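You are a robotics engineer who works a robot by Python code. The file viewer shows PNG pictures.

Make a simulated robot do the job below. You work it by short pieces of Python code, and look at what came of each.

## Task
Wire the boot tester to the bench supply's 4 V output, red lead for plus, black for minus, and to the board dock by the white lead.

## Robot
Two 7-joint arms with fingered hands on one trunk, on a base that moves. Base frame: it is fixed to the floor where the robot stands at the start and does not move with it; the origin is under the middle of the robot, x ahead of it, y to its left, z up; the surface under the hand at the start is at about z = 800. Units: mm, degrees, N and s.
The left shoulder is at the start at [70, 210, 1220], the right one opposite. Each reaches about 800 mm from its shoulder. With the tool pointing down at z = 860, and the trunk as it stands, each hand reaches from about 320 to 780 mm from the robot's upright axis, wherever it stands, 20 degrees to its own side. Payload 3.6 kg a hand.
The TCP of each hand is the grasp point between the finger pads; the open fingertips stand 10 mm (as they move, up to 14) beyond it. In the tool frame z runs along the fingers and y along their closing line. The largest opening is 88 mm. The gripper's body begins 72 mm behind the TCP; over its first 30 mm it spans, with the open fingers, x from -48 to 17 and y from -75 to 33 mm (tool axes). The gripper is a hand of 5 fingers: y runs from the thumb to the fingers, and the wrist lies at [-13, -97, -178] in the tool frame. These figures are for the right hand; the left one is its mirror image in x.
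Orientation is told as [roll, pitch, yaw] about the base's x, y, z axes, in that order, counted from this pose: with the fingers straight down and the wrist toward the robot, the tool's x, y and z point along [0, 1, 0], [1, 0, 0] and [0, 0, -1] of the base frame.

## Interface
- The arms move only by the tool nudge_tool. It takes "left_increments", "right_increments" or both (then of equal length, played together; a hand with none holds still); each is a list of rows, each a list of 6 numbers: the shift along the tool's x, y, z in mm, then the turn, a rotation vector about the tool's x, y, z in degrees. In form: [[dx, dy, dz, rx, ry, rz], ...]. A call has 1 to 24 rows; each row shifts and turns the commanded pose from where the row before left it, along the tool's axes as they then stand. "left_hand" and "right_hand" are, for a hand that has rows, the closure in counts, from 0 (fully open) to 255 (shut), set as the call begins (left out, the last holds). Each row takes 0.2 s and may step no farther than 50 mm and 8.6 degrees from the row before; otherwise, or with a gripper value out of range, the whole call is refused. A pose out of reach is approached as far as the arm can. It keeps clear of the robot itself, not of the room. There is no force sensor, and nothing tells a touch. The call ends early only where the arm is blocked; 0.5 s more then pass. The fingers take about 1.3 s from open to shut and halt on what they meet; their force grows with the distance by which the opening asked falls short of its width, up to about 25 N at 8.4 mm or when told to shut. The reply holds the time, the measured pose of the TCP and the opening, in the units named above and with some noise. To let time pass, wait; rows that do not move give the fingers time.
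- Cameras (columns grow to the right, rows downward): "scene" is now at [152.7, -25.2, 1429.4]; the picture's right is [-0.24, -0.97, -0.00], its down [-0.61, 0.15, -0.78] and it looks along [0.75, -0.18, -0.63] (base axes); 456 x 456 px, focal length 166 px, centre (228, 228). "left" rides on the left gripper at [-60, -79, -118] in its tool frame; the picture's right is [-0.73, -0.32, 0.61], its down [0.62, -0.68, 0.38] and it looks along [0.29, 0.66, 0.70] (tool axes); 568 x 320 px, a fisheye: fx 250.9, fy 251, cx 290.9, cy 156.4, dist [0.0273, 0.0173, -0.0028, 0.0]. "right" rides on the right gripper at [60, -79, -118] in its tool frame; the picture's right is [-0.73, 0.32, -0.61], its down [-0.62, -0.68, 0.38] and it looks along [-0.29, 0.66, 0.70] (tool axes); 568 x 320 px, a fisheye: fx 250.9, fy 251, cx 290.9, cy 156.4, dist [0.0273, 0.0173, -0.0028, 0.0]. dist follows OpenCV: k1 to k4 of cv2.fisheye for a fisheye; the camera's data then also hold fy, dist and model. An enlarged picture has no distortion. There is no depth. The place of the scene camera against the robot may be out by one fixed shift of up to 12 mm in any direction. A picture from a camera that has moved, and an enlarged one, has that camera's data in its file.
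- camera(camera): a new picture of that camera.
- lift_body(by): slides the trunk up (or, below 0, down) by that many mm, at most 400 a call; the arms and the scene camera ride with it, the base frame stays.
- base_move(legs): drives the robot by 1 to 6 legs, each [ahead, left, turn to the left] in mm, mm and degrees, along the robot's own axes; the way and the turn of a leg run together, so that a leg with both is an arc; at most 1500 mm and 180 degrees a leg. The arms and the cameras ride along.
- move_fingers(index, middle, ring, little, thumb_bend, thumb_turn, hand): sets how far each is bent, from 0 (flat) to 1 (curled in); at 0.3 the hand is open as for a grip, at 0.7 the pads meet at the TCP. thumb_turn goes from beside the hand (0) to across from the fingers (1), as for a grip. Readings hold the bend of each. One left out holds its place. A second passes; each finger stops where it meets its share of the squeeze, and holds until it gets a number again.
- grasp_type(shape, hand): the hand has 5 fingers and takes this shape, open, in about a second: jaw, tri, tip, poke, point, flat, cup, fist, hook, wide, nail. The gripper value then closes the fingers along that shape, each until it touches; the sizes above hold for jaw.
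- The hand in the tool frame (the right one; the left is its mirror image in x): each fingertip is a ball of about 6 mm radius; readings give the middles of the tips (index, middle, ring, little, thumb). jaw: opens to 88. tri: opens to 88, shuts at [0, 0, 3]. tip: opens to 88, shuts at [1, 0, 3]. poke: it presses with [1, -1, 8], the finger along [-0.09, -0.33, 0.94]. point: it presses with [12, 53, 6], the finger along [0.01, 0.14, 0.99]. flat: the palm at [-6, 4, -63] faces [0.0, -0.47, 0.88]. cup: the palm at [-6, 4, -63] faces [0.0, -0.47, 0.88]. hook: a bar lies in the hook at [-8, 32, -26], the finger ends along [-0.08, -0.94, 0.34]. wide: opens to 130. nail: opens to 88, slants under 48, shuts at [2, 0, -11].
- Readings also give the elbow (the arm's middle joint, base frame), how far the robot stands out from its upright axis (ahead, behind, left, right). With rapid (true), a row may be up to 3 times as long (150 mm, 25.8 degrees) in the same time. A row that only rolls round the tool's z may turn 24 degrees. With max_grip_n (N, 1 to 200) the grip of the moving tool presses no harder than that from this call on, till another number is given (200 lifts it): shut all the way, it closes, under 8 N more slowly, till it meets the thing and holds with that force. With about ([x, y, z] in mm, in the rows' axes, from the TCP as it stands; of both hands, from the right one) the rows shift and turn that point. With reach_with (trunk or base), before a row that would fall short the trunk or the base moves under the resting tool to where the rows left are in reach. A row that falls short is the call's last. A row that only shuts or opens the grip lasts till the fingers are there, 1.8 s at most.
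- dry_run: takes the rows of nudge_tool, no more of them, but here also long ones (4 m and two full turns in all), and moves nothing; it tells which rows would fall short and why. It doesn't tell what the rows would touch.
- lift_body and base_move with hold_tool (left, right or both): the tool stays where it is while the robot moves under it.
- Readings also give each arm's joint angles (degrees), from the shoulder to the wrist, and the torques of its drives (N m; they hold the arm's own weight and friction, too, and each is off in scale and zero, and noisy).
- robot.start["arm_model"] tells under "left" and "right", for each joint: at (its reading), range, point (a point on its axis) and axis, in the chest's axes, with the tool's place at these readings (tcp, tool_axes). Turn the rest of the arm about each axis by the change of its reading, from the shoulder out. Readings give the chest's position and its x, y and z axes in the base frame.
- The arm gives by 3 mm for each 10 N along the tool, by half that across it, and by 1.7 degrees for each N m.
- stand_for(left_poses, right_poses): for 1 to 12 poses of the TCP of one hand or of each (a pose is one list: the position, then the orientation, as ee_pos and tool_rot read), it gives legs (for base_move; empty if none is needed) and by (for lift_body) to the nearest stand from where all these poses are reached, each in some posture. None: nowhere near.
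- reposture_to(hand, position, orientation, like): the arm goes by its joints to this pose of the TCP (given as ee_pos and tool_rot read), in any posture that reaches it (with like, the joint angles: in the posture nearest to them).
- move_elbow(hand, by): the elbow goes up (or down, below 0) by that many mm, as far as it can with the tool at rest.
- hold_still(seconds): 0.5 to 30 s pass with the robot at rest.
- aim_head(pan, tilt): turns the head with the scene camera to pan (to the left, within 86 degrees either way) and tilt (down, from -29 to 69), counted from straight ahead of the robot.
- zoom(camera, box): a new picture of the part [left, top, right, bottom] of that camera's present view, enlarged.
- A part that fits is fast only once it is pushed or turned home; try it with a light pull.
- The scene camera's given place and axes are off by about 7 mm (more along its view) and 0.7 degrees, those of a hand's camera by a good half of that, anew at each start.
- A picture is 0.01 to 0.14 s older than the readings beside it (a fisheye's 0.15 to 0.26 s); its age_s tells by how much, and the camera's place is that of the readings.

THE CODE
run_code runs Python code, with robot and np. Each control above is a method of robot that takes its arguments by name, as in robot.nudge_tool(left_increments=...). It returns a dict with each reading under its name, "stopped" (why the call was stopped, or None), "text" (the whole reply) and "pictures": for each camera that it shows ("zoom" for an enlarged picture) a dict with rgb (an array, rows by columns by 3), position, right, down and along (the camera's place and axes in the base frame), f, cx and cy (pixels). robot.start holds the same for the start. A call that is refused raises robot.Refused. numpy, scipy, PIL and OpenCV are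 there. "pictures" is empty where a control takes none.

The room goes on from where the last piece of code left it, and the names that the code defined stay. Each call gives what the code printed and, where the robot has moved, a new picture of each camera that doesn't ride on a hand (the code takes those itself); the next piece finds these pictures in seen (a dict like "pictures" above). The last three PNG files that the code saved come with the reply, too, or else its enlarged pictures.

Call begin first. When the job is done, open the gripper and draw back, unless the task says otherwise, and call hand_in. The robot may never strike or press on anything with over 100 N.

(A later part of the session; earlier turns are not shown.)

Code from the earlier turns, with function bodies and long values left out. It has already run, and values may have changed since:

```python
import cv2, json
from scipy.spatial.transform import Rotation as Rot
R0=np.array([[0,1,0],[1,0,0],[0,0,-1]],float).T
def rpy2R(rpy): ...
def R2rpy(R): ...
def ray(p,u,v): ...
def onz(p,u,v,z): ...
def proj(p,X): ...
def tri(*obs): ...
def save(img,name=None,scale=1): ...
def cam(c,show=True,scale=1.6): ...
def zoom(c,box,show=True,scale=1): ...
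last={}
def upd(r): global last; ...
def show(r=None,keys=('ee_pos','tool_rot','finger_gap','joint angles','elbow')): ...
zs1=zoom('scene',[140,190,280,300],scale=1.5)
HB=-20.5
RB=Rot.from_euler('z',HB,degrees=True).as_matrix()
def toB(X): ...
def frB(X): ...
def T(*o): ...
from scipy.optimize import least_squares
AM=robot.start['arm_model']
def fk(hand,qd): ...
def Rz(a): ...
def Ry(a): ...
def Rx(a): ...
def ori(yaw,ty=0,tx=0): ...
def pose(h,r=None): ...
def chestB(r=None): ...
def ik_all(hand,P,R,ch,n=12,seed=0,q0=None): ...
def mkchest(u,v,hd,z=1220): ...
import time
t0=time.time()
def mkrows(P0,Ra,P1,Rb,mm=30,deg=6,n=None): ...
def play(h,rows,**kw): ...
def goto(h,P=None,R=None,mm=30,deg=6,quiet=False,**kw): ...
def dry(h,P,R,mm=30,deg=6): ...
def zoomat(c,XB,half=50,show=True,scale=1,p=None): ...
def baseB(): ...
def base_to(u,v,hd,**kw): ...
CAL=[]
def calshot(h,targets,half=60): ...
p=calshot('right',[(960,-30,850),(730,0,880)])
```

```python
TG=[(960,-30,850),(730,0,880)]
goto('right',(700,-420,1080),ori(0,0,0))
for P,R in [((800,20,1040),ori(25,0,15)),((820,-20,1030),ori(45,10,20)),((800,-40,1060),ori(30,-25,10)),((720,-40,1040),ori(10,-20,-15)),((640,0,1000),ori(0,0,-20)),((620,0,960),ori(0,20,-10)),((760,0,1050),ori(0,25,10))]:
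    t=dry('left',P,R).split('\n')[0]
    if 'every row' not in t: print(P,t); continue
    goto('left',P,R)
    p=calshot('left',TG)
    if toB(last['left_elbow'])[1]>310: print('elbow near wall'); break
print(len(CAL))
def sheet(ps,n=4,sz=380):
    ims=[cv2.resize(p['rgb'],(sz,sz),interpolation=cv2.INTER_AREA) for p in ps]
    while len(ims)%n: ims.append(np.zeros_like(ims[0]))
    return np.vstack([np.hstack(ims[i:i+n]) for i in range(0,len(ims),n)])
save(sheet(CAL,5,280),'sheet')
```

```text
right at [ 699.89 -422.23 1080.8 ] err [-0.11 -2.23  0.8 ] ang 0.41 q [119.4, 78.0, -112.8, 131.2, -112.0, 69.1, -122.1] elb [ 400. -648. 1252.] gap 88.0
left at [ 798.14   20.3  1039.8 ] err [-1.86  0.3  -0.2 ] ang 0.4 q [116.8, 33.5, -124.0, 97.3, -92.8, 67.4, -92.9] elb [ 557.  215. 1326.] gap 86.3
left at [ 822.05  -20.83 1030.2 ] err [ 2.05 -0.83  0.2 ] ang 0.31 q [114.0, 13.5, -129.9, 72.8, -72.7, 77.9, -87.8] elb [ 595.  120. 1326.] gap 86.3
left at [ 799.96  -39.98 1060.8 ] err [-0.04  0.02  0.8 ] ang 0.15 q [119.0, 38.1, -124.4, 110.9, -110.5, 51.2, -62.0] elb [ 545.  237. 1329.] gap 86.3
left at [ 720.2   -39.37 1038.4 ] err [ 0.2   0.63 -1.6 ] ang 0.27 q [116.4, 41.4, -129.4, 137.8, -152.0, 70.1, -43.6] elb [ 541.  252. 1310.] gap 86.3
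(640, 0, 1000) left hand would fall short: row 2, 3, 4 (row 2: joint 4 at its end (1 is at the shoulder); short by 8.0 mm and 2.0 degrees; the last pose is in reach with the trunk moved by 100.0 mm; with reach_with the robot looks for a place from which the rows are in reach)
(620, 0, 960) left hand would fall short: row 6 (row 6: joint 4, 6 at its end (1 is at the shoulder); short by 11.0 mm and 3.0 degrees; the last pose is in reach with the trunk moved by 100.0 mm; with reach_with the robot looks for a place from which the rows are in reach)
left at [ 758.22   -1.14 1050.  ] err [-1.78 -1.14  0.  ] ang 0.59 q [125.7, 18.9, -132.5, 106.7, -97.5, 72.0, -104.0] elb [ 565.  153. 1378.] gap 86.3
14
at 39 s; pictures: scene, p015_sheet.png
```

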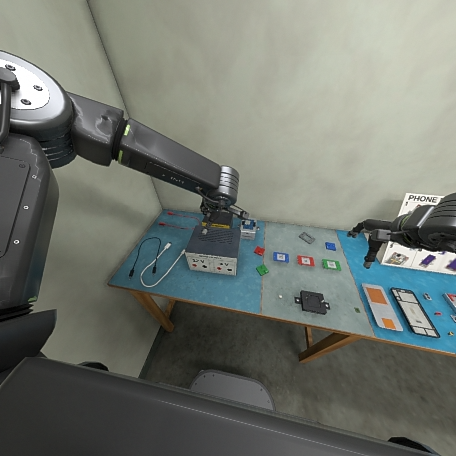

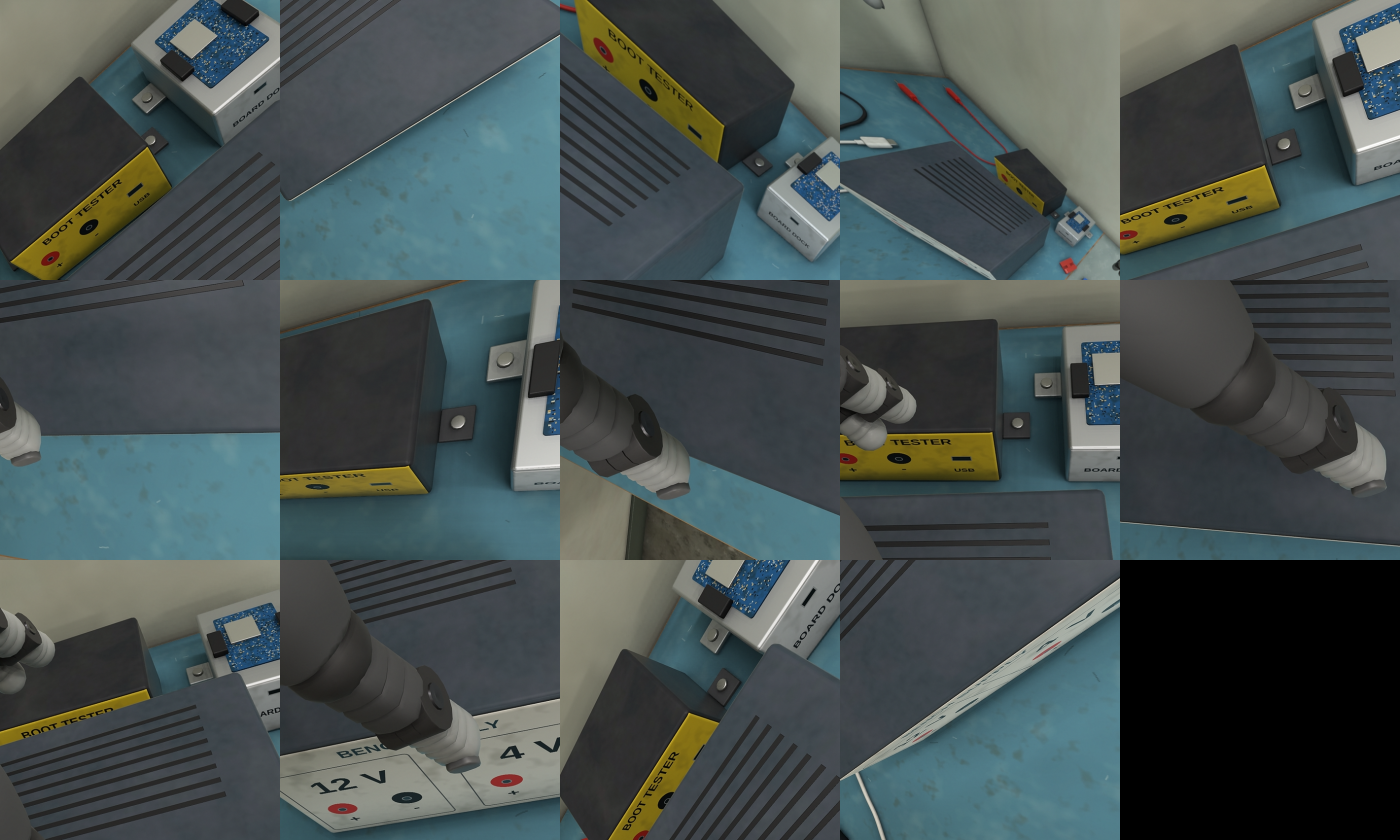

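```python
A=[];B=[]
for i in range(8):
    r=robot.hold_still(seconds=0.5); A.append(r['left_ee_pos']+r['left_tool_rot']+r['right_ee_pos']+r['right_tool_rot'])
    p=robot.camera(camera='left')['pictures']['left']; B.append(np.r_[p['position'],p['along']*57.3,p['right']*57.3])
print(np.array(A)); print(np.array(B).std(0))
upd(r)
print(r.keys()); rr=robot.camera(camera='left'); print(rr.keys())
P,R=pose('left'); print(R.T@(toB(p['position'])-P), R.T@toB(p['along'])*100,R.T@toB(p['right'])*100, p['dist']*1000)
print({k:v for k,v in CAL[0].items() if k!='rgb'})
```

```text
[[ 709.8 -266.6 1050.2   25.8    9.1  -16.   507.6 -641.4 1079.     0.
     0.5  -20.4]
 [ 709.8 -266.5 1050.2   25.8    9.1  -16.   507.7 -641.4 1079.     0.
     0.5  -20.4]
 [ 709.8 -266.5 1050.2   25.8    9.1  -16.   507.7 -641.4 1079.     0.
     0.5  -20.4]
 [ 709.8 -266.5 1050.2   25.8    9.1  -16.   507.7 -641.4 1079.     0.
     0.5  -20.4]
 [ 709.8 -266.5 1050.2   25.8    9.1  -16.   507.7 -641.4 1079.     0.
     0.5  -20.4]
 [ 709.7 -266.5 1050.2   25.8    9.1  -16.   507.7 -641.4 1079.     0.
     0.5  -20.4]
 [ 709.8 -266.5 1050.2   25.8    9.1  -16.   507.7 -641.4 1079.     0.
     0.5  -20.4]
 [ 709.8 -266.5 1050.2   25.8    9.1  -16.   507.7 -641.4 1079.     0.
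     0.5  -20.4]]
[0. 0. 0. 0. 0. 0. 0. 0. 0.]
dict_keys(['stopped', 'text', 'time_s', 'left_ee_pos', 'left_tool_rot', 'left_finger_gap', 'left_shape', 'left_bend', 'left_fingertips', 'left_joint angles', 'left_joint torques', 'left_elbow', 'right_ee_pos', 'right_tool_rot', 'right_finger_gap', 'right_shape', 'right_bend', 'right_fingertips', 'right_joint angles', 'right_joint torques', 'right_elbow', 'trunk travel left (down, up)', 'robot x, y, heading', 'stands out', 'chest position', 'chest axes', 'head pan, tilt', 'pictures'])
dict_keys(['stopped', 'text', 'taken', 'pictures'])
[ -60.33  -78.52 -117.79] [29.   65.81 69.48] [-72.62 -32.15  60.77] [27.3 17.3 -2.8  0. ]
{'position': array([ 675.8, -252.7, 1210.4]), 'right': array([-0.65, -0.53, -0.54]), 'down': array([-0.47,  0.84, -0.26]), 'along': array([ 0.6 ,  0.09, -0.8 ]), 'f': 999.0, 'cx': -36.5, 'cy': 561.9, 'age_s': 0.224, 'cam': 'left', 'pose': (array([ 780.73,   59.7 , 1080.5 ]), array([[ 0.  ,  0.98, -0.17],
       [ 1.  , -0.  ,  0.  ],
       [ 0.  , -0.17, -0.98]])), 'tgt': (960, -30, 850)}
at 43 s; pictures: scene
```

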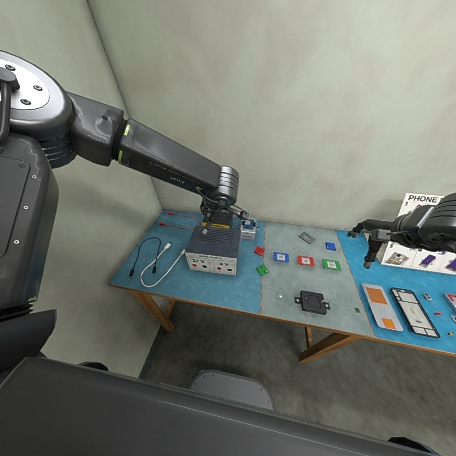

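```python
def settle(t=0.5): return upd(robot.hold_still(seconds=t))
TG=[(975,-135,850),(945,30,840),(820,-200,800)]
calshot('left',TG)
for P,R in [((850,-60,1020),ori(20,0,10)),((850,-130,1000),ori(45,0,0)),((840,-40,1000),ori(15,-25,0)),((830,60,1020),ori(-15,0,10)),((830,40,1040),ori(-20,-20,25))]:
    t=dry('left',P,R).split('\n')[0]
    if 'every row' not in t: print(P,t); continue
    goto('left',P,R)
    p=calshot('left',TG)
    if toB(last['left_elbow'])[1]>310: print('elbow near wall'); break
goto('left',(720,170,1080),ori(0,0,0))
n0=len(CAL)
for P,R in [((830,-260,1020),ori(0,0,10)),((850,-200,1020),ori(20,0,20)),((850,-200,1030),ori(45,0,0)),((850,-230,1000),ori(40,25,10)),((860,-150,1030),ori(70,10,15)),((820,-220,1020),ori(20,-20,0)),((820,-170,1040),ori(-10,15,15))]:
    t=dry('right',P,R).split('\n')[0]
    if 'every row' not in t: print(P,t); continue
    goto('right',P,R)
    p=calshot('right',TG)
print(n0,len(CAL))
save(sheet(CAL[14:],8,190),'sheet')
```

```text
out (975, -135, 850) [380.07  -1.95]
left at [ 851.87  -59.75 1021.1 ] err [1.87 0.25 1.1 ] ang 0.43 q [112.7, 15.8, -126.4, 81.6, -91.4, 60.7, -94.6] elb [ 597.  129. 1322.] gap 86.3
left at [ 850.75 -130.42 1001.2 ] err [ 0.75 -0.42  1.2 ] ang 0.59 q [105.8, -2.5, -124.5, 69.1, -96.6, 78.3, -63.0] elb [ 611.   32. 1288.] gap 86.3
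left at [838.4 -39.7 998.8] err [-1.6  0.3 -1.2] ang 0.5 q [107.5, 36.5, -125.2, 103.5, -129.5, 41.3, -65.1] elb [ 565.  233. 1282.] gap 86.3
left at [ 830.41   59.91 1020.6 ] err [ 0.41 -0.09  0.6 ] ang 0.56 q [111.7, 42.9, -122.6, 92.6, -90.7, 48.7, -144.5] elb [ 541.  259. 1292.] gap 86.3
left at [ 830.98   39.52 1039.1 ] err [ 0.98 -0.48 -0.9 ] ang 0.15 q [90.3, 37.5, -88.9, 65.8, -72.1, 76.4, -171.9] elb [ 573.  231. 1221.] gap 86.3
left at [ 717.26  172.09 1079.8 ] err [-2.74  2.09 -0.2 ] ang 0.45 q [100.5, 80.7, -93.9, 124.6, -111.6, 67.7, -132.5] elb [ 386.  368. 1231.] gap 86.3
right at [ 830.5  -260.44 1020.3 ] err [ 0.5  -0.44  0.3 ] ang 0.43 q [102.8, 33.0, -109.8, 92.9, -105.2, 63.7, -114.1] elb [ 584. -494. 1272.] gap 88.0
right at [ 848.92 -198.9  1020.7 ] err [-1.08  1.1   0.7 ] ang 0.25 q [97.9, 18.9, -103.9, 70.0, -88.0, 67.4, -147.9] elb [ 613. -422. 1257.] gap 88.0
right at [ 850.24 -199.58 1030.5 ] err [0.24 0.42 0.5 ] ang 0.22 q [94.0, 32.5, -98.6, 85.5, -92.7, 47.1, -169.5] elb [ 588. -495. 1239.] gap 88.0
(850, -230, 1000) right hand would fall short: row 2, 3, 4, 5 (row 2: joint 7 at its end (1 is at the shoulder); short by 8.0 mm and 5.0 degrees; another posture of the arm reaches the last pose; with reach_with the robot looks for a place from which the rows are in reach)
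(860, -150, 1030) right hand would fall short: row 1, 2, 3, 4, 5, 6 (row 1: joint 7 at its end (1 is at the shoulder); short by 6.0 mm and 4.0 degrees; another posture of the arm reaches the last pose; with reach_with the robot looks for a place from which the rows are in reach)
right at [ 818.84 -221.25 1019.5 ] err [-1.16 -1.25 -0.5 ] ang 0.25 q [101.5, 27.1, -109.9, 102.2, -126.1, 69.3, -119.6] elb [ 597. -468. 1272.] gap 88.0
out (945, 30, 840) [167.92  -0.27]
right at [ 820.83 -170.33 1040.9 ] err [ 0.83 -0.33  0.9 ] ang 0.4 q [94.8, 27.6, -95.7, 90.3, -104.2, 66.8, -100.2] elb [ 601. -469. 1244.] gap 88.0
31 45
at 70 s; pictures: scene, p016_sheet.png
```

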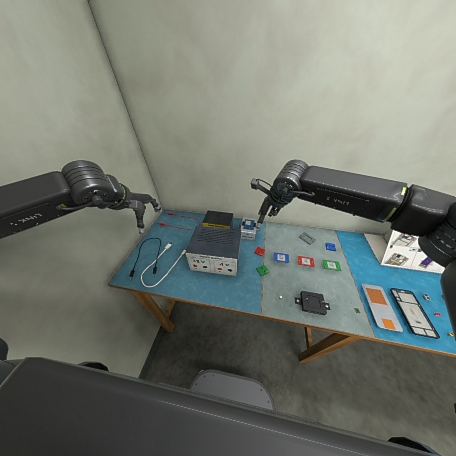

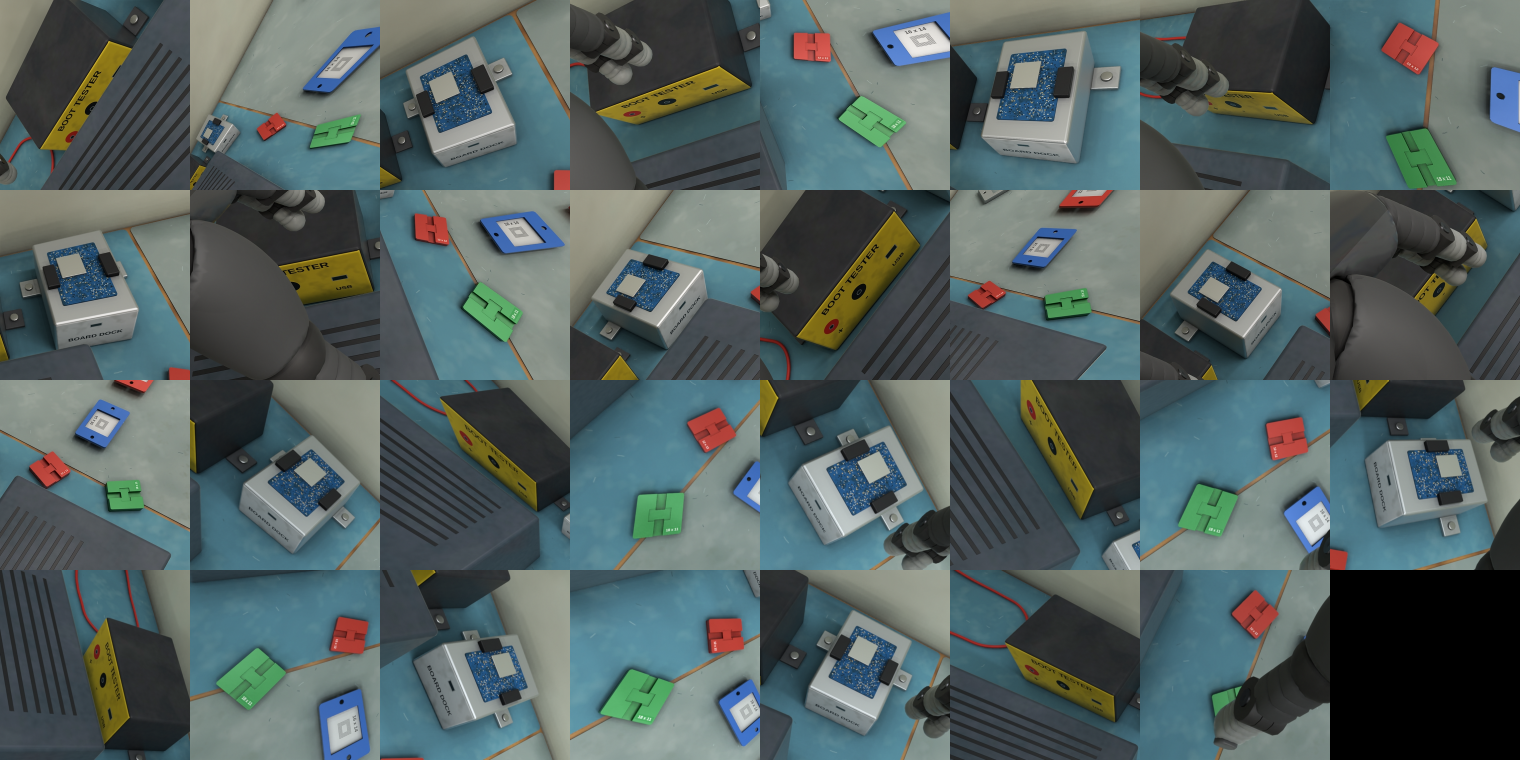

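```python
print(last['left_joint torques'], last['stands out'], baseB(), toB(last['left_elbow']))
upd(robot.aim_head(pan=70,tilt=35)); s=cam('scene',True,1.6)
pl=cam('left')
goto('left',(760,60,1080),ori(0,0,0))
settle()
print(last['left_joint torques'], last['stands out'], baseB(), toB(last['left_elbow']))
```

```text
[7.41, -2.67, 4.52, -0.75, -0.25, -0.3, -0.2] [644.0, 267.0, 576.0, 392.0] (array([ 242.85, -141.83]), 0.3000000000000007) [ 385.41  366.06 1236.  ]
left at [ 763.1    58.34 1080.5 ] err [ 3.1  -1.66  0.5 ] ang 0.22 q [101.3, 57.5, -95.5, 119.2, -116.2, 73.6, -114.0] elb [ 496.  311. 1255.] gap 86.3
[11.08, -1.81, 5.12, -0.39, -0.4, -0.22, -0.15] [644.0, 267.0, 520.0, 392.0] (array([ 242.85, -141.83]), 0.3000000000000007) [ 496.45  311.49 1255.1 ]
at 75 s; pictures: scene, p017_scene.png, p018_left.png
```

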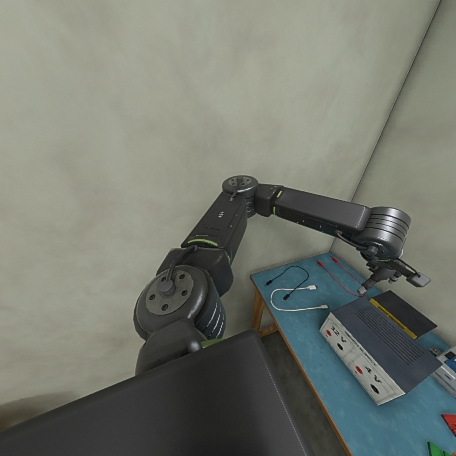

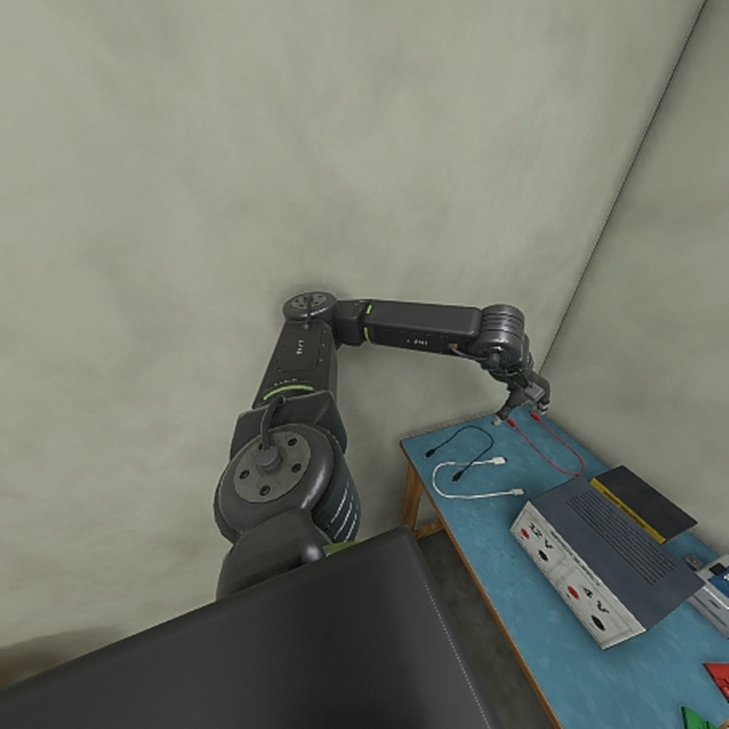

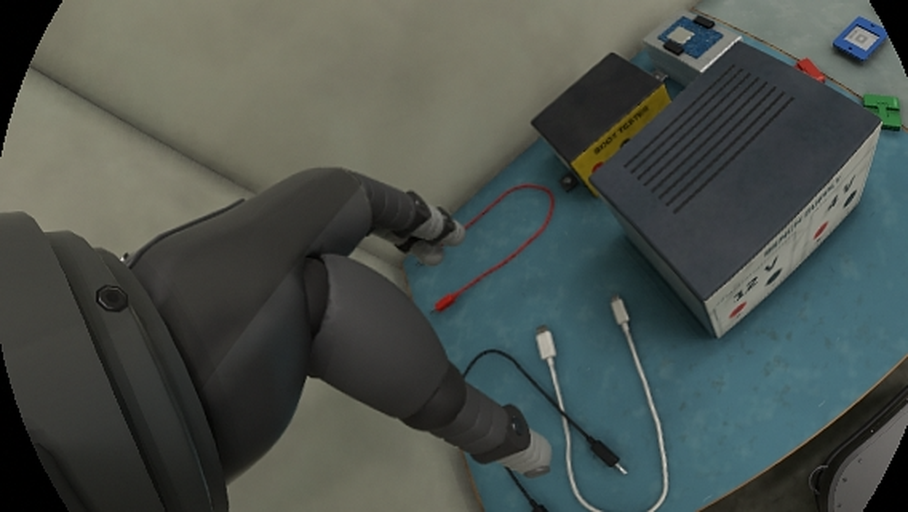

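```python
def vline(obs):
    A=[];b=[]
    for p,u,v in obs:
        o,d=ray(p,u,v); o=toB(o);d=toB(d); n=np.array([-d[1],d[0]]);n/=np.linalg.norm(n);A.append(n);b.append(n@o[:2])
    x=np.linalg.lstsq(np.array(A),np.array(b),rcond=None)[0]; return x,np.array(A)@x-b
s0=robot.start['pictures']['scene']
print('corner',vline([(s,704/1.6,2/1.6),(s,545/1.6,355/1.6),(pl,35/1.6,68/1.6),(pl,240/1.6,185/1.6),(s0,155,2),(s0,188,190),(zs1,25/1.5,2/1.5),(zs1,95/1.5,155/1.5)]))
print('floor line',toB(onz(s0,187,318,0)),toB(onz(s0,145,452,0)))
# rectification + matching
def camB(p): return toB(p['position']), np.stack([toB(p['right']),toB(p['down']),toB(p['along'])],1)
def projB(p,X,cR=None):
    o,Rc=cR or camB(p); c=(np.asarray(X,float)-o)@Rc
    return np.stack([p['cx']+p['f']*c[...,0]/c[...,2],p['cy']+p['f']*c[...,1]/c[...,2]],-1),c[...,2]
def rect(p,O,ex,ey,W,H,res,cR=None):
    j,i=np.meshgrid(np.arange(int(W/res)),np.arange(int(H/res)))
    X=np.array(O,float)+j[...,None]*res*np.array(ex)+i[...,None]*res*np.array(ey)
    uv,zz=projB(p,X,cR); uv=uv.astype(np.float32)-0.5
    uv[zz<=1]=-100
    im=cv2.remap(p['rgb'],uv[...,0],uv[...,1],cv2.INTER_CUBIC,borderValue=0)
    m=(uv[...,0]>3)&(uv[...,0]<p['rgb'].shape[1]-4)&(uv[...,1]>3)&(uv[...,1]<p['rgb'].shape[0]-4)
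    return im,m,uv+0.5
planes=[((1060,-80,853),(0,-1,0),(-1,0,0),120,130,0.25),((945,110,875),(0,-1,0),(0,0,-1),165,80,0.3),((935,-90,855),(0,-1,0),(0,0,-1),90,60,0.25),((960,-100,803),(0,-1,0),(-1,0,0),260,260,0.35),((880,110,921),(0,-1,0),(-1,0,0),230,170,0.35)]
sift=cv2.SIFT_create(contrastThreshold=0.015)
tracks=[]
t0=time.time()
for pi,pl_ in enumerate(planes):
    F={}
    for i,p in enumerate(CAL):
        im,m,uv=rect(p,*pl_)
        if m.mean()<0.15: continue
        g=cv2.GaussianBlur(cv2.cvtColor(im,cv2.COLOR_RGB2GRAY),(0,0),0.8)
        kp=sift.detect(g,cv2.erode(m.astype(np.uint8),np.ones((15,15))))
        seenp=set();k2=[]
        for a in kp:
            key=(round(a.pt[0],1),round(a.pt[1],1))
            if key in seenp or a.size>14: continue
            seenp.add(key); a.angle=0; k2.append(a)
        if len(k2)<10: continue
        k2,de=sift.compute(g,k2); xy=np.array([a.pt for a in k2],np.float32)
        uu=cv2.remap(uv,xy[None,:,0],xy[None,:,1],cv2.INTER_LINEAR)[0]
        F[i]=(xy,de,uu)
    bf=cv2.BFMatcher(); npair=0
    ks=sorted(F)
    for a in ks:
        for b in ks:
            if b<=a or np.linalg.norm(CAL[a]['position']-CAL[b]['position'])<20: continue
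            ms=[m[0] for m in bf.knnMatch(F[a][1],F[b][1],k=2) if len(m)==2 and m[0].distance<0.7*m[1].distance]
            ms=[m for m in ms if np.linalg.norm(F[a][0][m.queryIdx]-F[b][0][m.trainIdx])*pl_[5]<25]
            if len(ms)<12: continue
            A_=F[a][0][[m.queryIdx for m in ms]];B_=F[b][0][[m.trainIdx for m in ms]]
            M,inl=cv2.estimateAffine2D(A_,B_,ransacReprojThreshold=1.5)
            if M is None or inl.sum()<10 or np.abs(M[:,:2]-np.eye(2)).max()>0.15: continue
            idx=np.where(inl[:,0])[0]; idx=idx[np.linspace(0,len(idx)-1,min(len(idx),20)).astype(int)]
            for j in idx: tracks.append((pi,a,F[a][2][ms[j].queryIdx],b,F[b][2][ms[j].trainIdx]))
            npair+=1
    print(pi,len(F),npair,len(tracks),time.time()-t0)
```

```text
corner (array([1062.78,  392.96]), array([-13.12,  -8.26,   9.45,   9.13,  -3.58,   2.76,  -4.05,   7.67]))
floor line [696.17 434.12  -0.  ] [ 36.15 445.34   0.  ]
0 19 143 2830 10.413102865219116
1 21 124 5086 13.44419813156128
2 21 102 6916 15.153494119644165
3 14 55 8001 25.594202995300293
4 21 0 8001 32.22438168525696
at 75 s; pictures: none, as the robot has not moved
```

```python
shots=[];sid=[]
for p in CAL:
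    for j,sx in enumerate(shots):
        if sx['cam']==p['cam'] and np.linalg.norm(sx['position']-p['position'])<1.0: sid.append(j);break
    else: shots.append(p); sid.append(len(shots)-1)
sid=np.array(sid); NS=len(shots); print(NS)
def nrm(p,uv): 
    d=np.array([(uv[0]-p['cx'])/p['f'],(uv[1]-p['cy'])/p['f'],1]); return d/np.linalg.norm(d)
TP=np.array([t[0] for t in tracks]);TA=sid[[t[1] for t in tracks]];TB=sid[[t[3] for t in tracks]]
DA=np.array([nrm(CAL[t[1]],t[2]) for t in tracks]);DB=np.array([nrm(CAL[t[3]],t[4]) for t in tracks])
def orth(R):
    U,_,V=np.linalg.svd(R); return U@V
SO=np.array([camB(p)[0] for p in shots]);SR=np.array([orth(camB(p)[1]) for p in shots]);SC=np.array([0 if p['cam']=='left' else 1 for p in shots])
def unpack(x):
    he=x[:12].reshape(2,6); pp=x[12:21].reshape(3,3); sp=x[21:].reshape(NS,6)
    O=SO+np.einsum('nij,nj->ni',SR,he[SC,:3])+sp[:,:3]
    Rr=Rot.from_rotvec(np.radians(sp[:,3:])).as_matrix()@SR@Rot.from_rotvec(np.radians(he[SC,3:])).as_matrix()
    return he,pp,sp,O,Rr
def resid(x,sp_t=0.3,sp_r=0.08,full=False):
    he,pp,sp,O,Rr=unpack(x)
    a=np.einsum('nij,nj->ni',Rr[TA],DA);b=np.einsum('nij,nj->ni',Rr[TB],DB);oa=O[TA];ob=O[TB]
    n=np.cross(a,b);n/=np.linalg.norm(n,axis=1)[:,None]
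    e=np.einsum('ni,ni->n',n,ob-oa)
    out=[e/0.15*0.3]; ee=[e]
    for pi,(c,nn) in enumerate([(np.array([990,-135,853+pp[0,0]]),np.array([pp[0,1]/57.3,pp[0,2]/57.3,1])),(np.array([945+pp[1,0],30,840]),np.array([1,pp[1,1]/57.3,pp[1,2]/57.3])),(np.array([935+pp[2,0],-131,835]),np.array([1,pp[2,1]/57.3,pp[2,2]/57.3]))]):
        m=TP==pi
        Xa=oa[m]+a[m]*(((c-oa[m])@nn)/(a[m]@nn))[:,None];Xb=ob[m]+b[m]*(((c-ob[m])@nn)/(b[m]@nn))[:,None]
        d=(Xa-Xb); out.append(d.ravel()/0.4*0.3); ee.append(np.linalg.norm(d,axis=1))
    if full: return ee
    out=np.concatenate(out); out=np.sign(out)*np.sqrt(2*0.25*np.log1p(out**2/(2*0.25))*1.0)
    return np.r_[out,(sp[:,:3]/sp_t).ravel(),(sp[:,3:]/sp_r).ravel(),(he[:,:3]/4).ravel(),(he[:,3:]/0.5).ravel()]
x=np.zeros(21+6*NS)
print([np.median(np.abs(e)) for e in resid(x,full=True)])
so=least_squares(lambda y:resid(np.r_[y,np.zeros(6*NS)]),x[:21],max_nfev=60); x[:21]=so.x
print(so.x[:12].reshape(2,6),so.x[12:].reshape(3,3)); print([np.median(np.abs(e)) for e in resid(x,full=True)])
so=least_squares(resid,x,max_nfev=30); x=so.x
he,pp,sp,O_,R_=unpack(x); print(he,pp); print([np.median(np.abs(e)) for e in resid(x,full=True)]); print(sp)
print(np.sqrt(np.diag(np.linalg.inv(so.jac.T@so.jac)))[:21])
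```

```text
17
[np.float64(1.3674388263500656), np.float64(2.960875329313743), np.float64(8.267959337468891), np.float64(4.402937717538466)]
[[ 1.6   1.27  1.38  0.3  -0.52 -0.05]
 [-1.87  4.14 -1.28  1.45  0.02 -0.36]] [[  2.27  -1.17  -1.18]
 [-20.09   0.33 -21.12]
 [  0.04  -0.8   -6.96]]
[np.float64(0.48279434158196466), np.float64(1.0176716240625656), np.float64(1.3413603913417531), np.float64(1.2781543675531228)]
[[-0.22 -0.15  2.6   0.16 -0.25  0.08]
 [-0.92 -2.24 -2.47  0.58 -0.08 -0.63]] [[ 2.37 -0.09 -0.08]
 [-9.47 -0.77 -0.43]
 [-1.66 -0.72  0.77]]
[np.float64(0.054630554541995835), np.float64(0.10856248229234311), np.float64(0.15324285346936684), np.float64(0.16169136402432926)]
[[ 0.23 -0.19 -0.   -0.02 -0.01 -0.1 ]
 [ 0.25  0.18 -0.06 -0.   -0.11  0.01]
 [ 0.13  0.17 -0.01  0.06 -0.09  0.01]
 [ 0.25  0.34 -0.88  0.01 -0.02  0.17]
 [ 0.27 -0.15 -0.42 -0.06 -0.06 -0.01]
 [-0.11  0.25 -0.01  0.09  0.    0.05]
 [-0.08  0.2   0.43 -0.01  0.03  0.06]
 [-0.34 -0.17  0.45  0.    0.02  0.01]
 [ 0.01 -0.12 -0.13 -0.    0.04 -0.06]
 [-0.88 -0.12  0.19 -0.01  0.12 -0.07]
 [-0.01 -0.37  0.01 -0.08 -0.02 -0.02]
 [ 0.26  0.04  0.06  0.04 -0.08 -0.02]
 [-0.67 -0.2   0.38  0.03  0.09 -0.05]
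 [ 0.33 -0.15 -0.21 -0.06 -0.06 -0.03]
 [ 0.25  0.36 -0.23  0.05  0.01  0.06]
 [ 0.45 -0.32 -0.56 -0.06 -0.01  0.01]
 [-0.33  0.26  1.    0.06  0.05  0.05]]
[0.32 0.3  0.47 0.05 0.06 0.07 0.39 0.37 0.47 0.06 0.06 0.07 0.47 0.16
 0.22 0.36 0.09 0.22 0.35 0.12 0.26]
at 75 s; pictures: none, as the robot has not moved
```

```python
so=least_squares(resid,x,max_nfev=60); x=so.x
he,pp,sp,O_,R_=unpack(x); print(he,pp,so.cost); print([np.median(np.abs(e)) for e in resid(x,full=True)]); print(sp.std(0))
HE={'left':he[0].copy(),'right':he[1].copy()}
def fix(p,c):
    if p.get('fixed') or c not in HE: return p
    Rc=orth(np.stack([p['right'],p['down'],p['along']],1)); p=dict(p)
    p['position']=np.array(p['position'])+Rc@HE[c][:3]
    Rc=Rc@Rot.from_rotvec(np.radians(HE[c][3:])).as_matrix()
    p['right'],p['down'],p['along']=Rc[:,0],Rc[:,1],Rc[:,2]; p['fixed']=True; p['cam']=c
    return p
def cam(c,show=True,scale=1.6):
    p=fix(robot.camera(camera=c)['pictures'][c],c)
    if show: save(p['rgb'],c,scale)
    return p
def zoom(c,box,show=True,scale=1):
    p=fix(robot.zoom(camera=c,box=[int(b) for b in box])['pictures']['zoom'],c)
    if show: save(p['rgb'],'z'+c,scale)
    return p
CF=[]
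for i,p in enumerate(CAL):
    p=dict(p); p['position']=frB(O_[sid[i]]); Rc=RB@R_[sid[i]]; p['right'],p['down'],p['along']=Rc[:,0],Rc[:,1],Rc[:,2]; p['fixed']=True; CF.append(p)
def grid(im,O,ex,ey,res,step=10,col=(255,255,255)):
    im=im.copy(); ov=im.copy(); H,W=im.shape[:2]
    ax=int(np.argmax(np.abs(ex)));ay=int(np.argmax(np.abs(ey)));lab=[]
    for val in np.arange(-2000,2000,step):
        j=(val-O[ax])/ex[ax]/res
        if 0<=j<W: cv2.line(ov,(int(round(j)),0),(int(round(j)),H),col,1); lab.append((str(val),(int(j)+2,11)))
        i=(val-O[ay])/ey[ay]/res
        if 0<=i<H: cv2.line(ov,(0,int(round(i))),(W,int(round(i))),col,1); lab.append((str(val),(2,int(i)-2)))
    im=cv2.addWeighted(im,0.75,ov,0.25,0)
    for t,xy in lab: cv2.putText(im,t,xy,cv2.FONT_HERSHEY_SIMPLEX,0.36,(255,255,0),1,cv2.LINE_AA)
    return im
def medrect(ps,O,ex,ey,W,H,res):
    st=[]
    for p in ps:
        im,m,_=rect(p,O,ex,ey,W,H,res)
        if m.mean()>0.1: im=im.astype(np.float32); im[~m]=np.nan; st.append(im)
    import warnings
    with warnings.catch_warnings():
        warnings.simplefilter('ignore'); return np.nan_to_num(np.nanmedian(st,0)).astype(np.uint8)
a=np.radians(pp[1,1]); ex=np.array([np.sin(a),-np.cos(a),0]); O=np.array([945+pp[1,0],30,875])-ex*80
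im1=grid(medrect([CF[i] for i in (0,2,4,8,17,26,32,35,38,43)],O,ex,(0,0,-1),165,80,0.15),O,ex,(0,0,-1),0.15)
a=np.radians(pp[2,1]); ex=np.array([np.sin(a),-np.cos(a),0]); O=np.array([935+pp[2,0],-131,860])-ex*45
im2=grid(medrect([CF[i] for i in (16,19,22,25,28,31,34,37,40,42)],O,ex,(0,0,-1),90,65,0.1),O,ex,(0,0,-1),0.1)
save(im1,'tester');save(im2,'dock')
O=(960,120,922); im3=grid(medrect([CF[i] for i in (0,1,2,5,7,8,9,10,11,12,13,14,26,30,32,35,38,43)],O,(0,-1,0),(-1,0,0),250,260,0.28),O,(0,-1,0),(-1,0,0),0.28); save(im3,'top')
```

```text
[[-0.22 -0.15  2.6   0.16 -0.25  0.08]
 [-0.92 -2.24 -2.47  0.58 -0.08 -0.63]] [[ 2.37 -0.09 -0.08]
 [-9.47 -0.77 -0.43]
 [-1.66 -0.72  0.77]] 336.39432970980675
[np.float64(0.05463089769801854), np.float64(0.10856256968816035), np.float64(0.15324313936558565), np.float64(0.1616911937950145)]
[0.36 0.23 0.42 0.05 0.06 0.06]
at 75 s; pictures: p019_tester.png, p020_dock.png, p021_top.png
```

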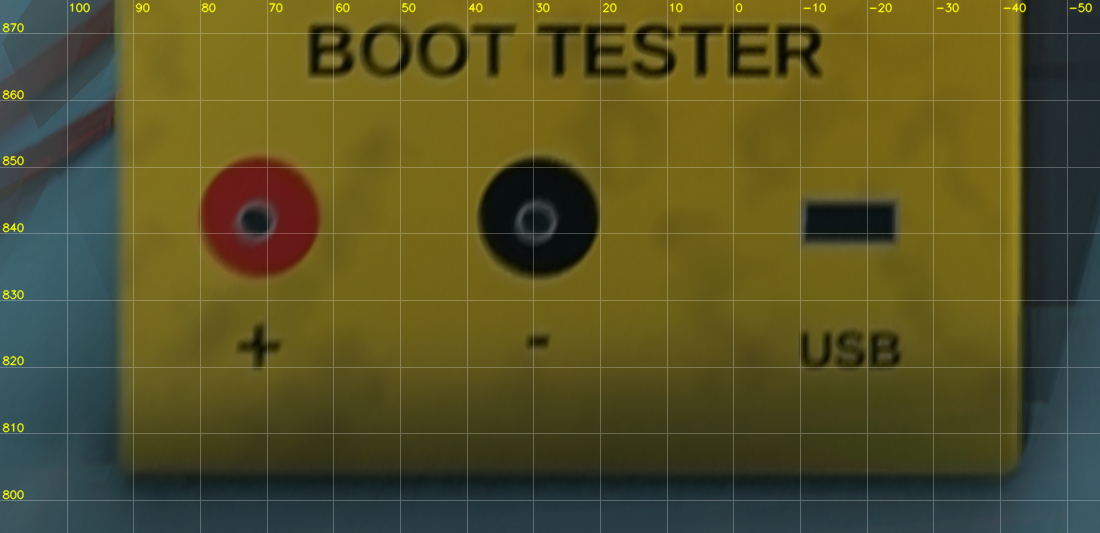

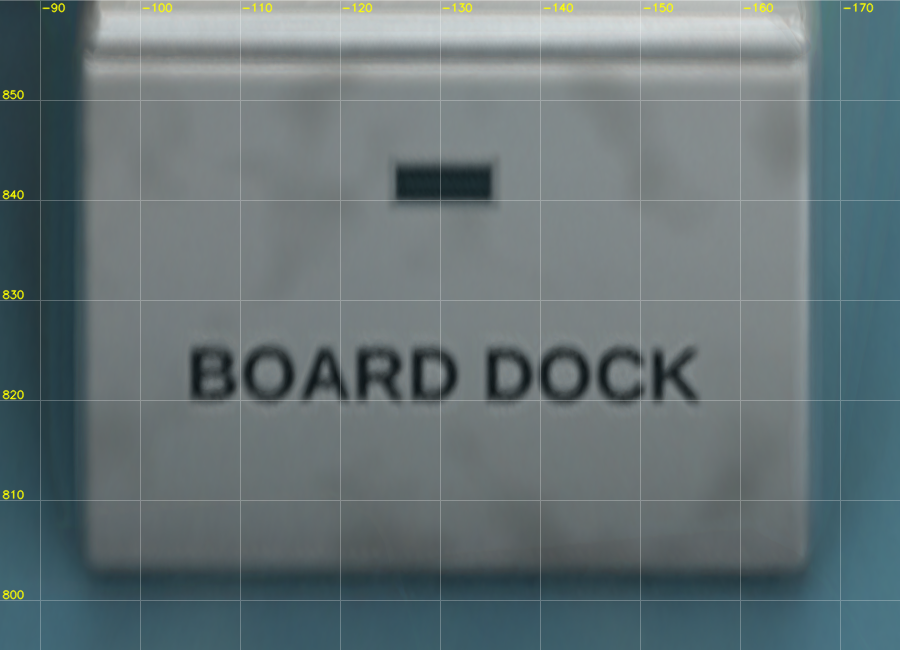

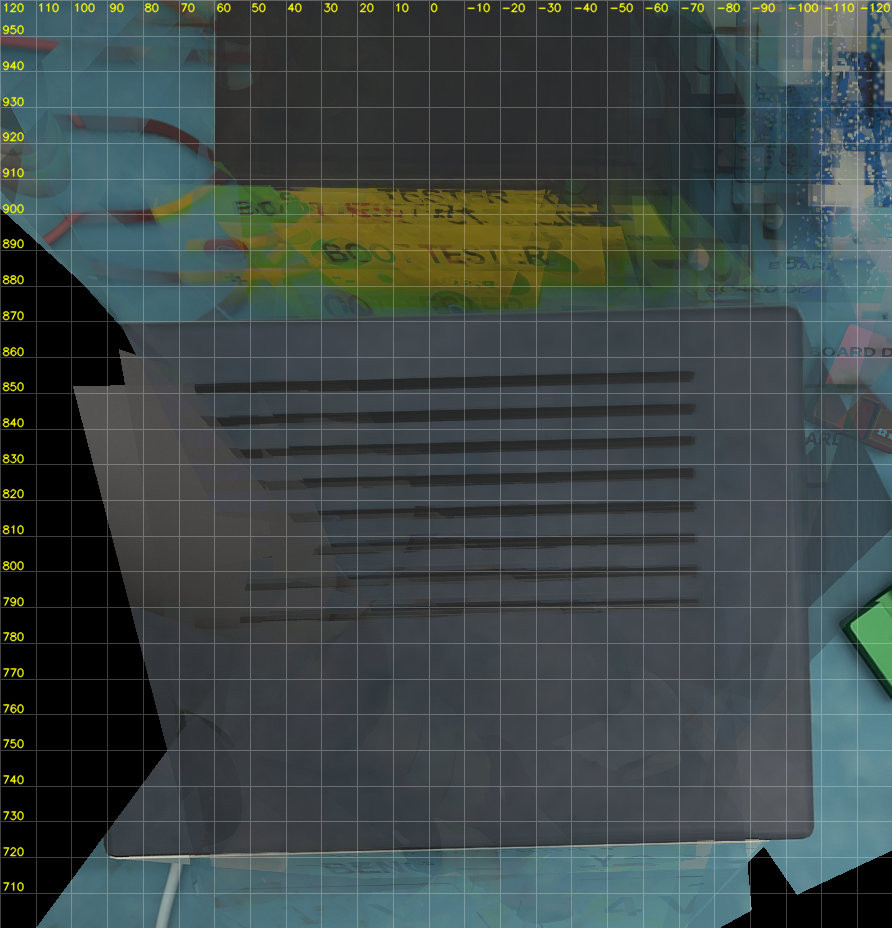

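```python
goto('right',(760,-260,1060),ori(0,0,0))
base_to(260,-240,0); settle()
upd(robot.aim_head(pan=20,tilt=45))
goto('left',(800,215,960),ori(0,0,15)); settle()
print(last['stands out'],baseB())
pl=cam('left')
goto('left',(760,290,960),ori(0,0,15)); settle()
print(last['stands out'],baseB())
pl2=cam('left')
```

```text
right at [ 759.27 -259.53 1058.2 ] err [-0.73  0.47 -1.8 ] ang 0.51 q [110.3, 42.5, -109.9, 119.0, -117.6, 69.8, -95.7] elb [ 548. -540. 1293.] gap 88.0
base (array([ 259.63, -243.82]), 0.5) L [ 780.59  -42.42 1081.5 ] R [ 777.19 -359.7  1057.9 ]
left at [799.15 216.05 959.2 ] err [-0.85  1.05 -0.8 ] ang 0.47 q [86.9, 69.4, -97.8, 79.2, -92.9, 57.8, -169.3] elb [ 461.  247. 1208.] gap 86.3
[612.0, 267.0, 550.0, 466.0] (array([ 259.59, -243.72]), 0.6000000000000014)
left at [785.87 238.42 958.7 ] err [ 25.87 -51.58  -1.3 ] ang 0.39 q [86.4, 72.2, -98.4, 78.8, -91.8, 56.0, -172.2] elb [ 448.  253. 1215.] gap 86.3
[599.0, 267.0, 560.0, 466.0] (array([ 259.59, -243.72]), 0.6000000000000014)
at 85 s; pictures: scene, p022_left.png, p023_left.png
```

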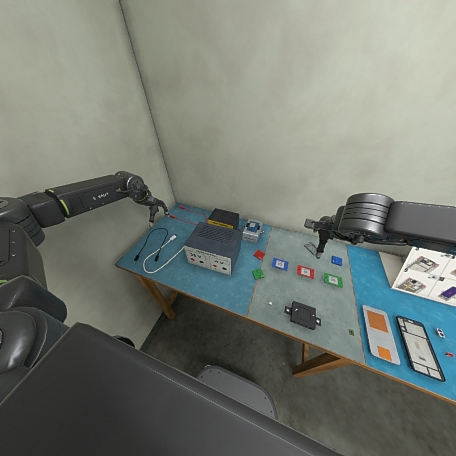

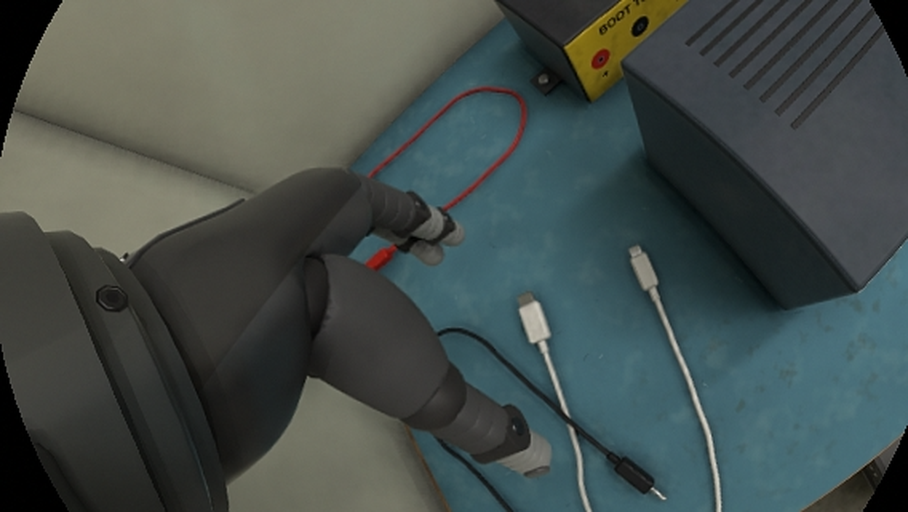

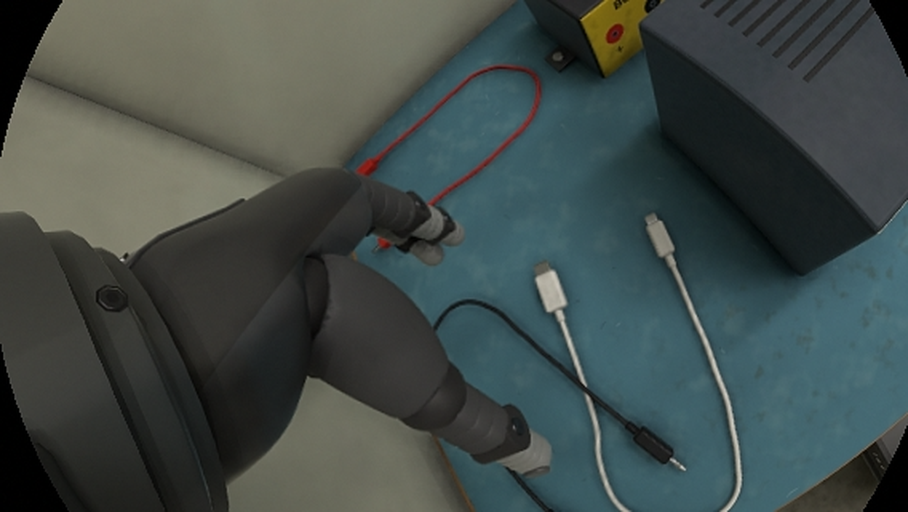

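```python
print(last['text'][:400])
def topview(z,C,zz,W=90,res=0.12,step=10):
    O=(C[0]+W/2,C[1]+W/2,zz)
    return grid(rect(z,O,(0,-1,0),(-1,0,0),W,W,res)[0],O,(0,-1,0),(-1,0,0),res,step)
ims=[]
for C in [(822,243),(806,160),(697,242)]:
    z=zoomat('left',(*C,808),45,False); ims.append(topview(z,C,808,80,0.16))
save(np.hstack(ims),'plugs')
z=zoomat('left',(826,243,808),25,True)
```

```text
time_s: 85.0
left_ee_pos: [819.6, -51.9, 958.8]
left_tool_rot: [-0.1, 14.8, -20.2]
left_finger_gap: 86.3
left_shape: tri
left_bend: [0.31, 0.3, 0.95, 0.96, 0.3, 0.97]
left_fingertips: [[-7.2, 48.7, 2.4], [7.1, 50.2, 2.9], [20.4, -6.1, -45.7], [32.0, -6.7, -52.3], [-0.6, -50.5, 1.2]]
left_joint angles: [86.4, 72.2, -98.4, 78.8, -91.8, 56.0, -172.2]
left_joint torques: [10.36, -0.07, 5.18, -0.23, -0
at 85 s; pictures: p024_plugs.png, p025_zleft.png
```

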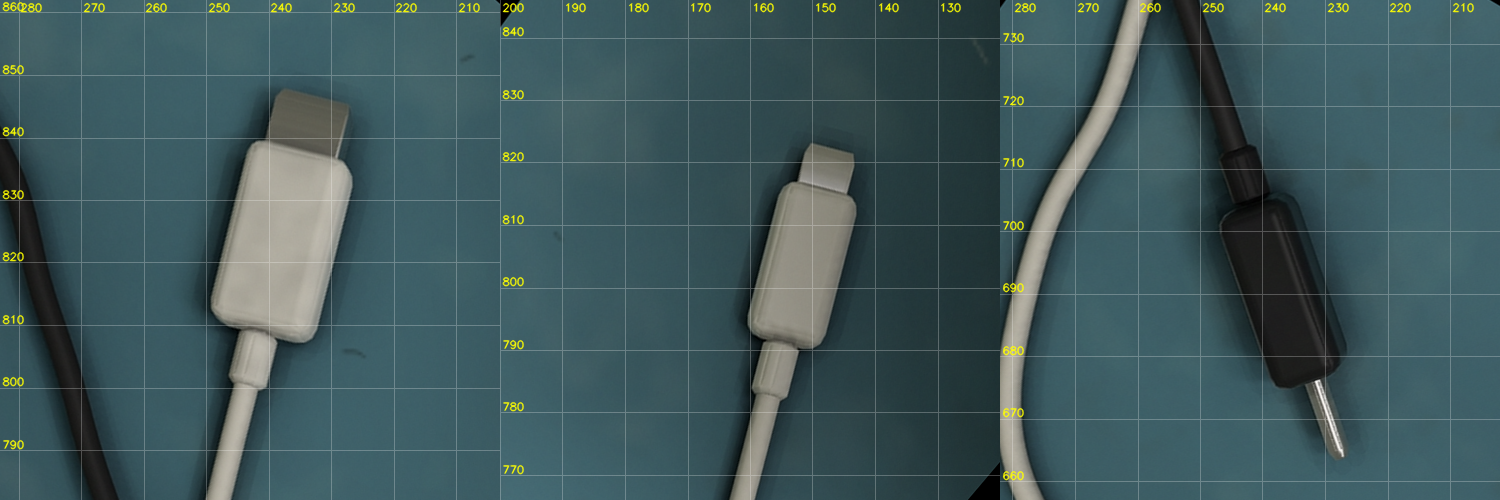

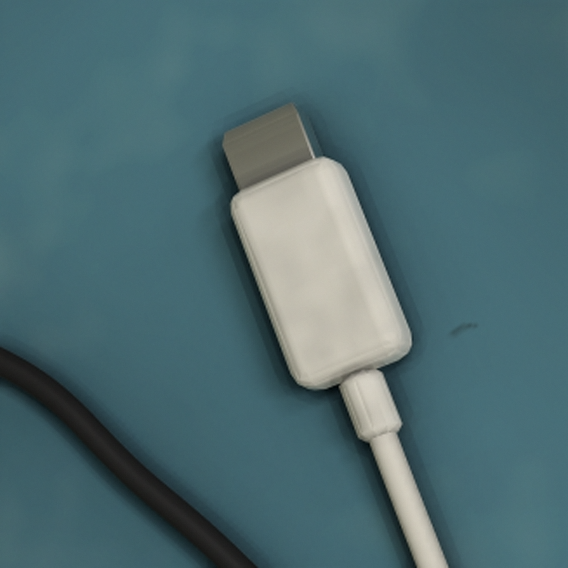

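```python
print(last['text'][-600:])
def repost(h,P,R,like=None):
    kw={} if like is None else {'like':[float(a) for a in like]}
    r=upd(robot.reposture_to(hand=h,position=[float(a) for a in frB(P)],orientation=[float(a) for a in R2rpy(RB@R)],**kw))
    settle(); print(h,pose(h)[0],last[h+'_joint angles'],toB(last[h+'_elbow']),last['stands out'])
goto('left',(790,150,1080),ori(0,0,10))
goto('left',(780,20,1130),ori(0,0,0)); settle()
goto('right',(780,-440,1130),ori(0,0,0)); settle()
for h in ('left','right'):
    P,R=pose(h); print(h,last[h+'_joint angles'])
    for o in ik_all(h,P,R,chestB(),n=14): print('  ',np.round(o[0]),round(o[1]),np.round(o[2]))
```

```text
0.96, 0.33, 0.97]
right_fingertips: [[7.1, 49.9, 1.9], [-7.8, 50.3, 3.4], [-21.0, -5.8, -45.8], [-30.8, -7.2, -51.9], [0.0, -50.0, 1.7]]
right_joint angles: [109.1, 42.3, -110.6, 119.0, -119.3, 69.3, -94.8]
right_joint torques: [11.99, -1.59, 6.16, -1.56, -0.45, -0.18, -0.04]
right_elbow: [311.1, -793.3, 1299.3]
trunk travel left (down, up): [-765.0, 175.0]
robot x, y, heading: [157.8, -319.2, -19.9]
stands out: [599.0, 267.0, 560.0, 466.0]
chest position: [161.9, -317.7, 1228.8]
chest axes: [[0.9388, -0.3444, -0.0028], [0.3444, 0.9388, -0.001], [0.003, 0.0, 1.0]]
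head pan, tilt: [19.9, 45.1]
left at [ 788.92  148.6  1081.6 ] err [-1.08 -1.4   1.6 ] ang 0.5 q [98.0, 72.4, -90.2, 97.2, -98.4, 72.9, -154.3] elb [ 445.  254. 1238.] gap 86.3
left at [ 782.11   21.46 1129.2 ] err [ 2.11  1.46 -0.8 ] ang 0.28 q [105.4, 65.4, -91.7, 115.5, -107.8, 74.5, -127.9] elb [ 476.  240. 1260.] gap 86.3
right at [ 779.5 -440.4 1129.7] err [-0.5 -0.4 -0.3] ang 0.25 q [117.8, 56.4, -106.4, 118.0, -106.7, 71.3, -114.6] elb [ 507. -694. 1306.] gap 88.0
left [105.4, 65.5, -91.7, 115.5, -107.7, 74.5, -127.9]
   [-34. 126.  36. 115.  84. -51.  58.] 21 [ 457.  207. 1370.]
   [ -34.  127.   36.  115.  -96.   50. -122.] 20 [ 457.  206. 1373.]
   [ 123.   63. -114.  115. -104.   66. -125.] 15 [ 470.  233. 1300.]
   [ 123.   63. -113.  115.   76.  -67.   54.] 14 [ 470.  233. 1298.]
right [117.9, 56.4, -106.5, 118.1, -106.8, 71.5, -114.5]
   [ 126.   54. -117.  117. -104.   66. -113.] 15 [ 502. -684. 1329.]
   [ 126.   54. -116.  117.   75.  -66.   67.] 15 [ 503. -684. 1327.]
   [-39. 132.  44. 117.  81. -54.  69.] 15 [ 490. -662. 1379.]
   [ -39.  133.   44.  117.  -99.   54. -110.] 14 [ 490. -662. 1381.]
at 91 s; pictures: scene
```

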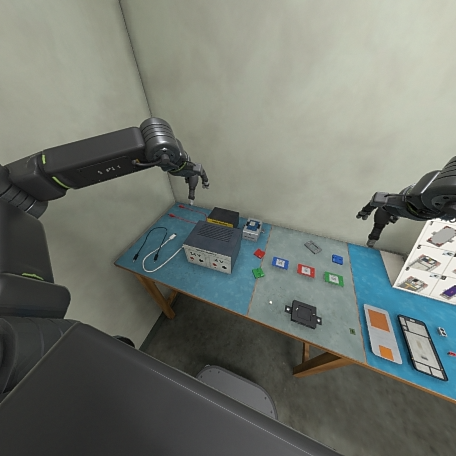

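```python
def tryrep(h,P,R,like):
    try: repost(h,P,R,like)
    except robot.Refused as e: print('refused',e)
tryrep('left',*pose('left'),[123,63,-113,115,76,-67,54])
tryrep('right',*pose('right'),[126,54,-116,117,75,-66,67])
```

```text
left [ 781.38   20.86 1130.6 ] [124.5, 63.4, -114.3, 115.5, 76.9, -66.3, 54.6] [ 469.13  234.65 1300.3 ] [587.0, 267.0, 546.0, 519.0]
right [ 779.8  -440.08 1129.3 ] [126.5, 54.3, -117.3, 118.1, 75.4, -66.0, 67.5] [ 501.41 -686.05 1330.5 ] [587.0, 267.0, 546.0, 517.0]
at 99 s; pictures: scene
```

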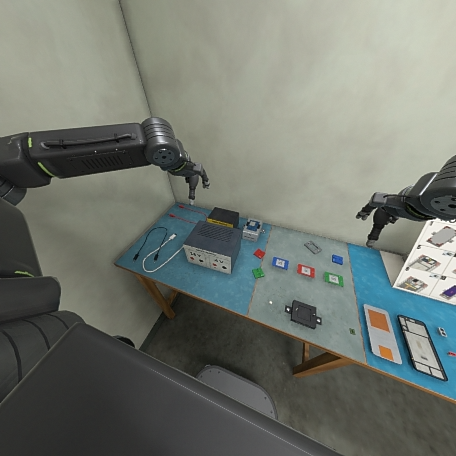

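```python
CT={'left':(np.array([-60,-79,-118.]),np.array([[-0.73,-0.32,0.61],[0.62,-0.68,0.38],[0.29,0.66,0.70]]).T),
    'right':(np.array([60,-79,-118.]),np.array([[-0.73,0.32,-0.61],[-0.62,-0.68,0.38],[-0.29,0.66,0.70]]).T)}
def pixdir(h,px):
    a=np.array([(px[0]-290.9)/251,(px[1]-156.4)/251]); th=np.linalg.norm(a)
    d=np.r_[np.sin(th)*a/max(th,1e-9),np.cos(th)]; return orth(CT[h][1])@d
def lookpose(h,X,R,dist,px=None):
    px=px or ((170,110) if h=='right' else (410,110))
    d=R@pixdir(h,px); c=np.array(X,float)-dist*d
    return c-R@CT[h][0],c,d
print(pixdir('right',(170,110)),pixdir('right',(220,170)))
RL=ori(-80,0,-10); PL=np.array([810,-40,1050.])
RR=ori(75,0,-15); P,c,d=lookpose('right',PL+[0,0,50],RR,330); print(P,c,d)
print(dry('left',PL,RL).split('\n')[0]); print(dry('right',P,RR).split('\n')[0])
```

```text
[0.19 0.54 0.82] [-0.11  0.5   0.86]
[ 893.78 -203.5  1220.49] [ 808.17 -291.18 1314.02] [ 0.01  0.76 -0.65]
every row is in reach
every row is in reach
at 99 s; pictures: scene
```

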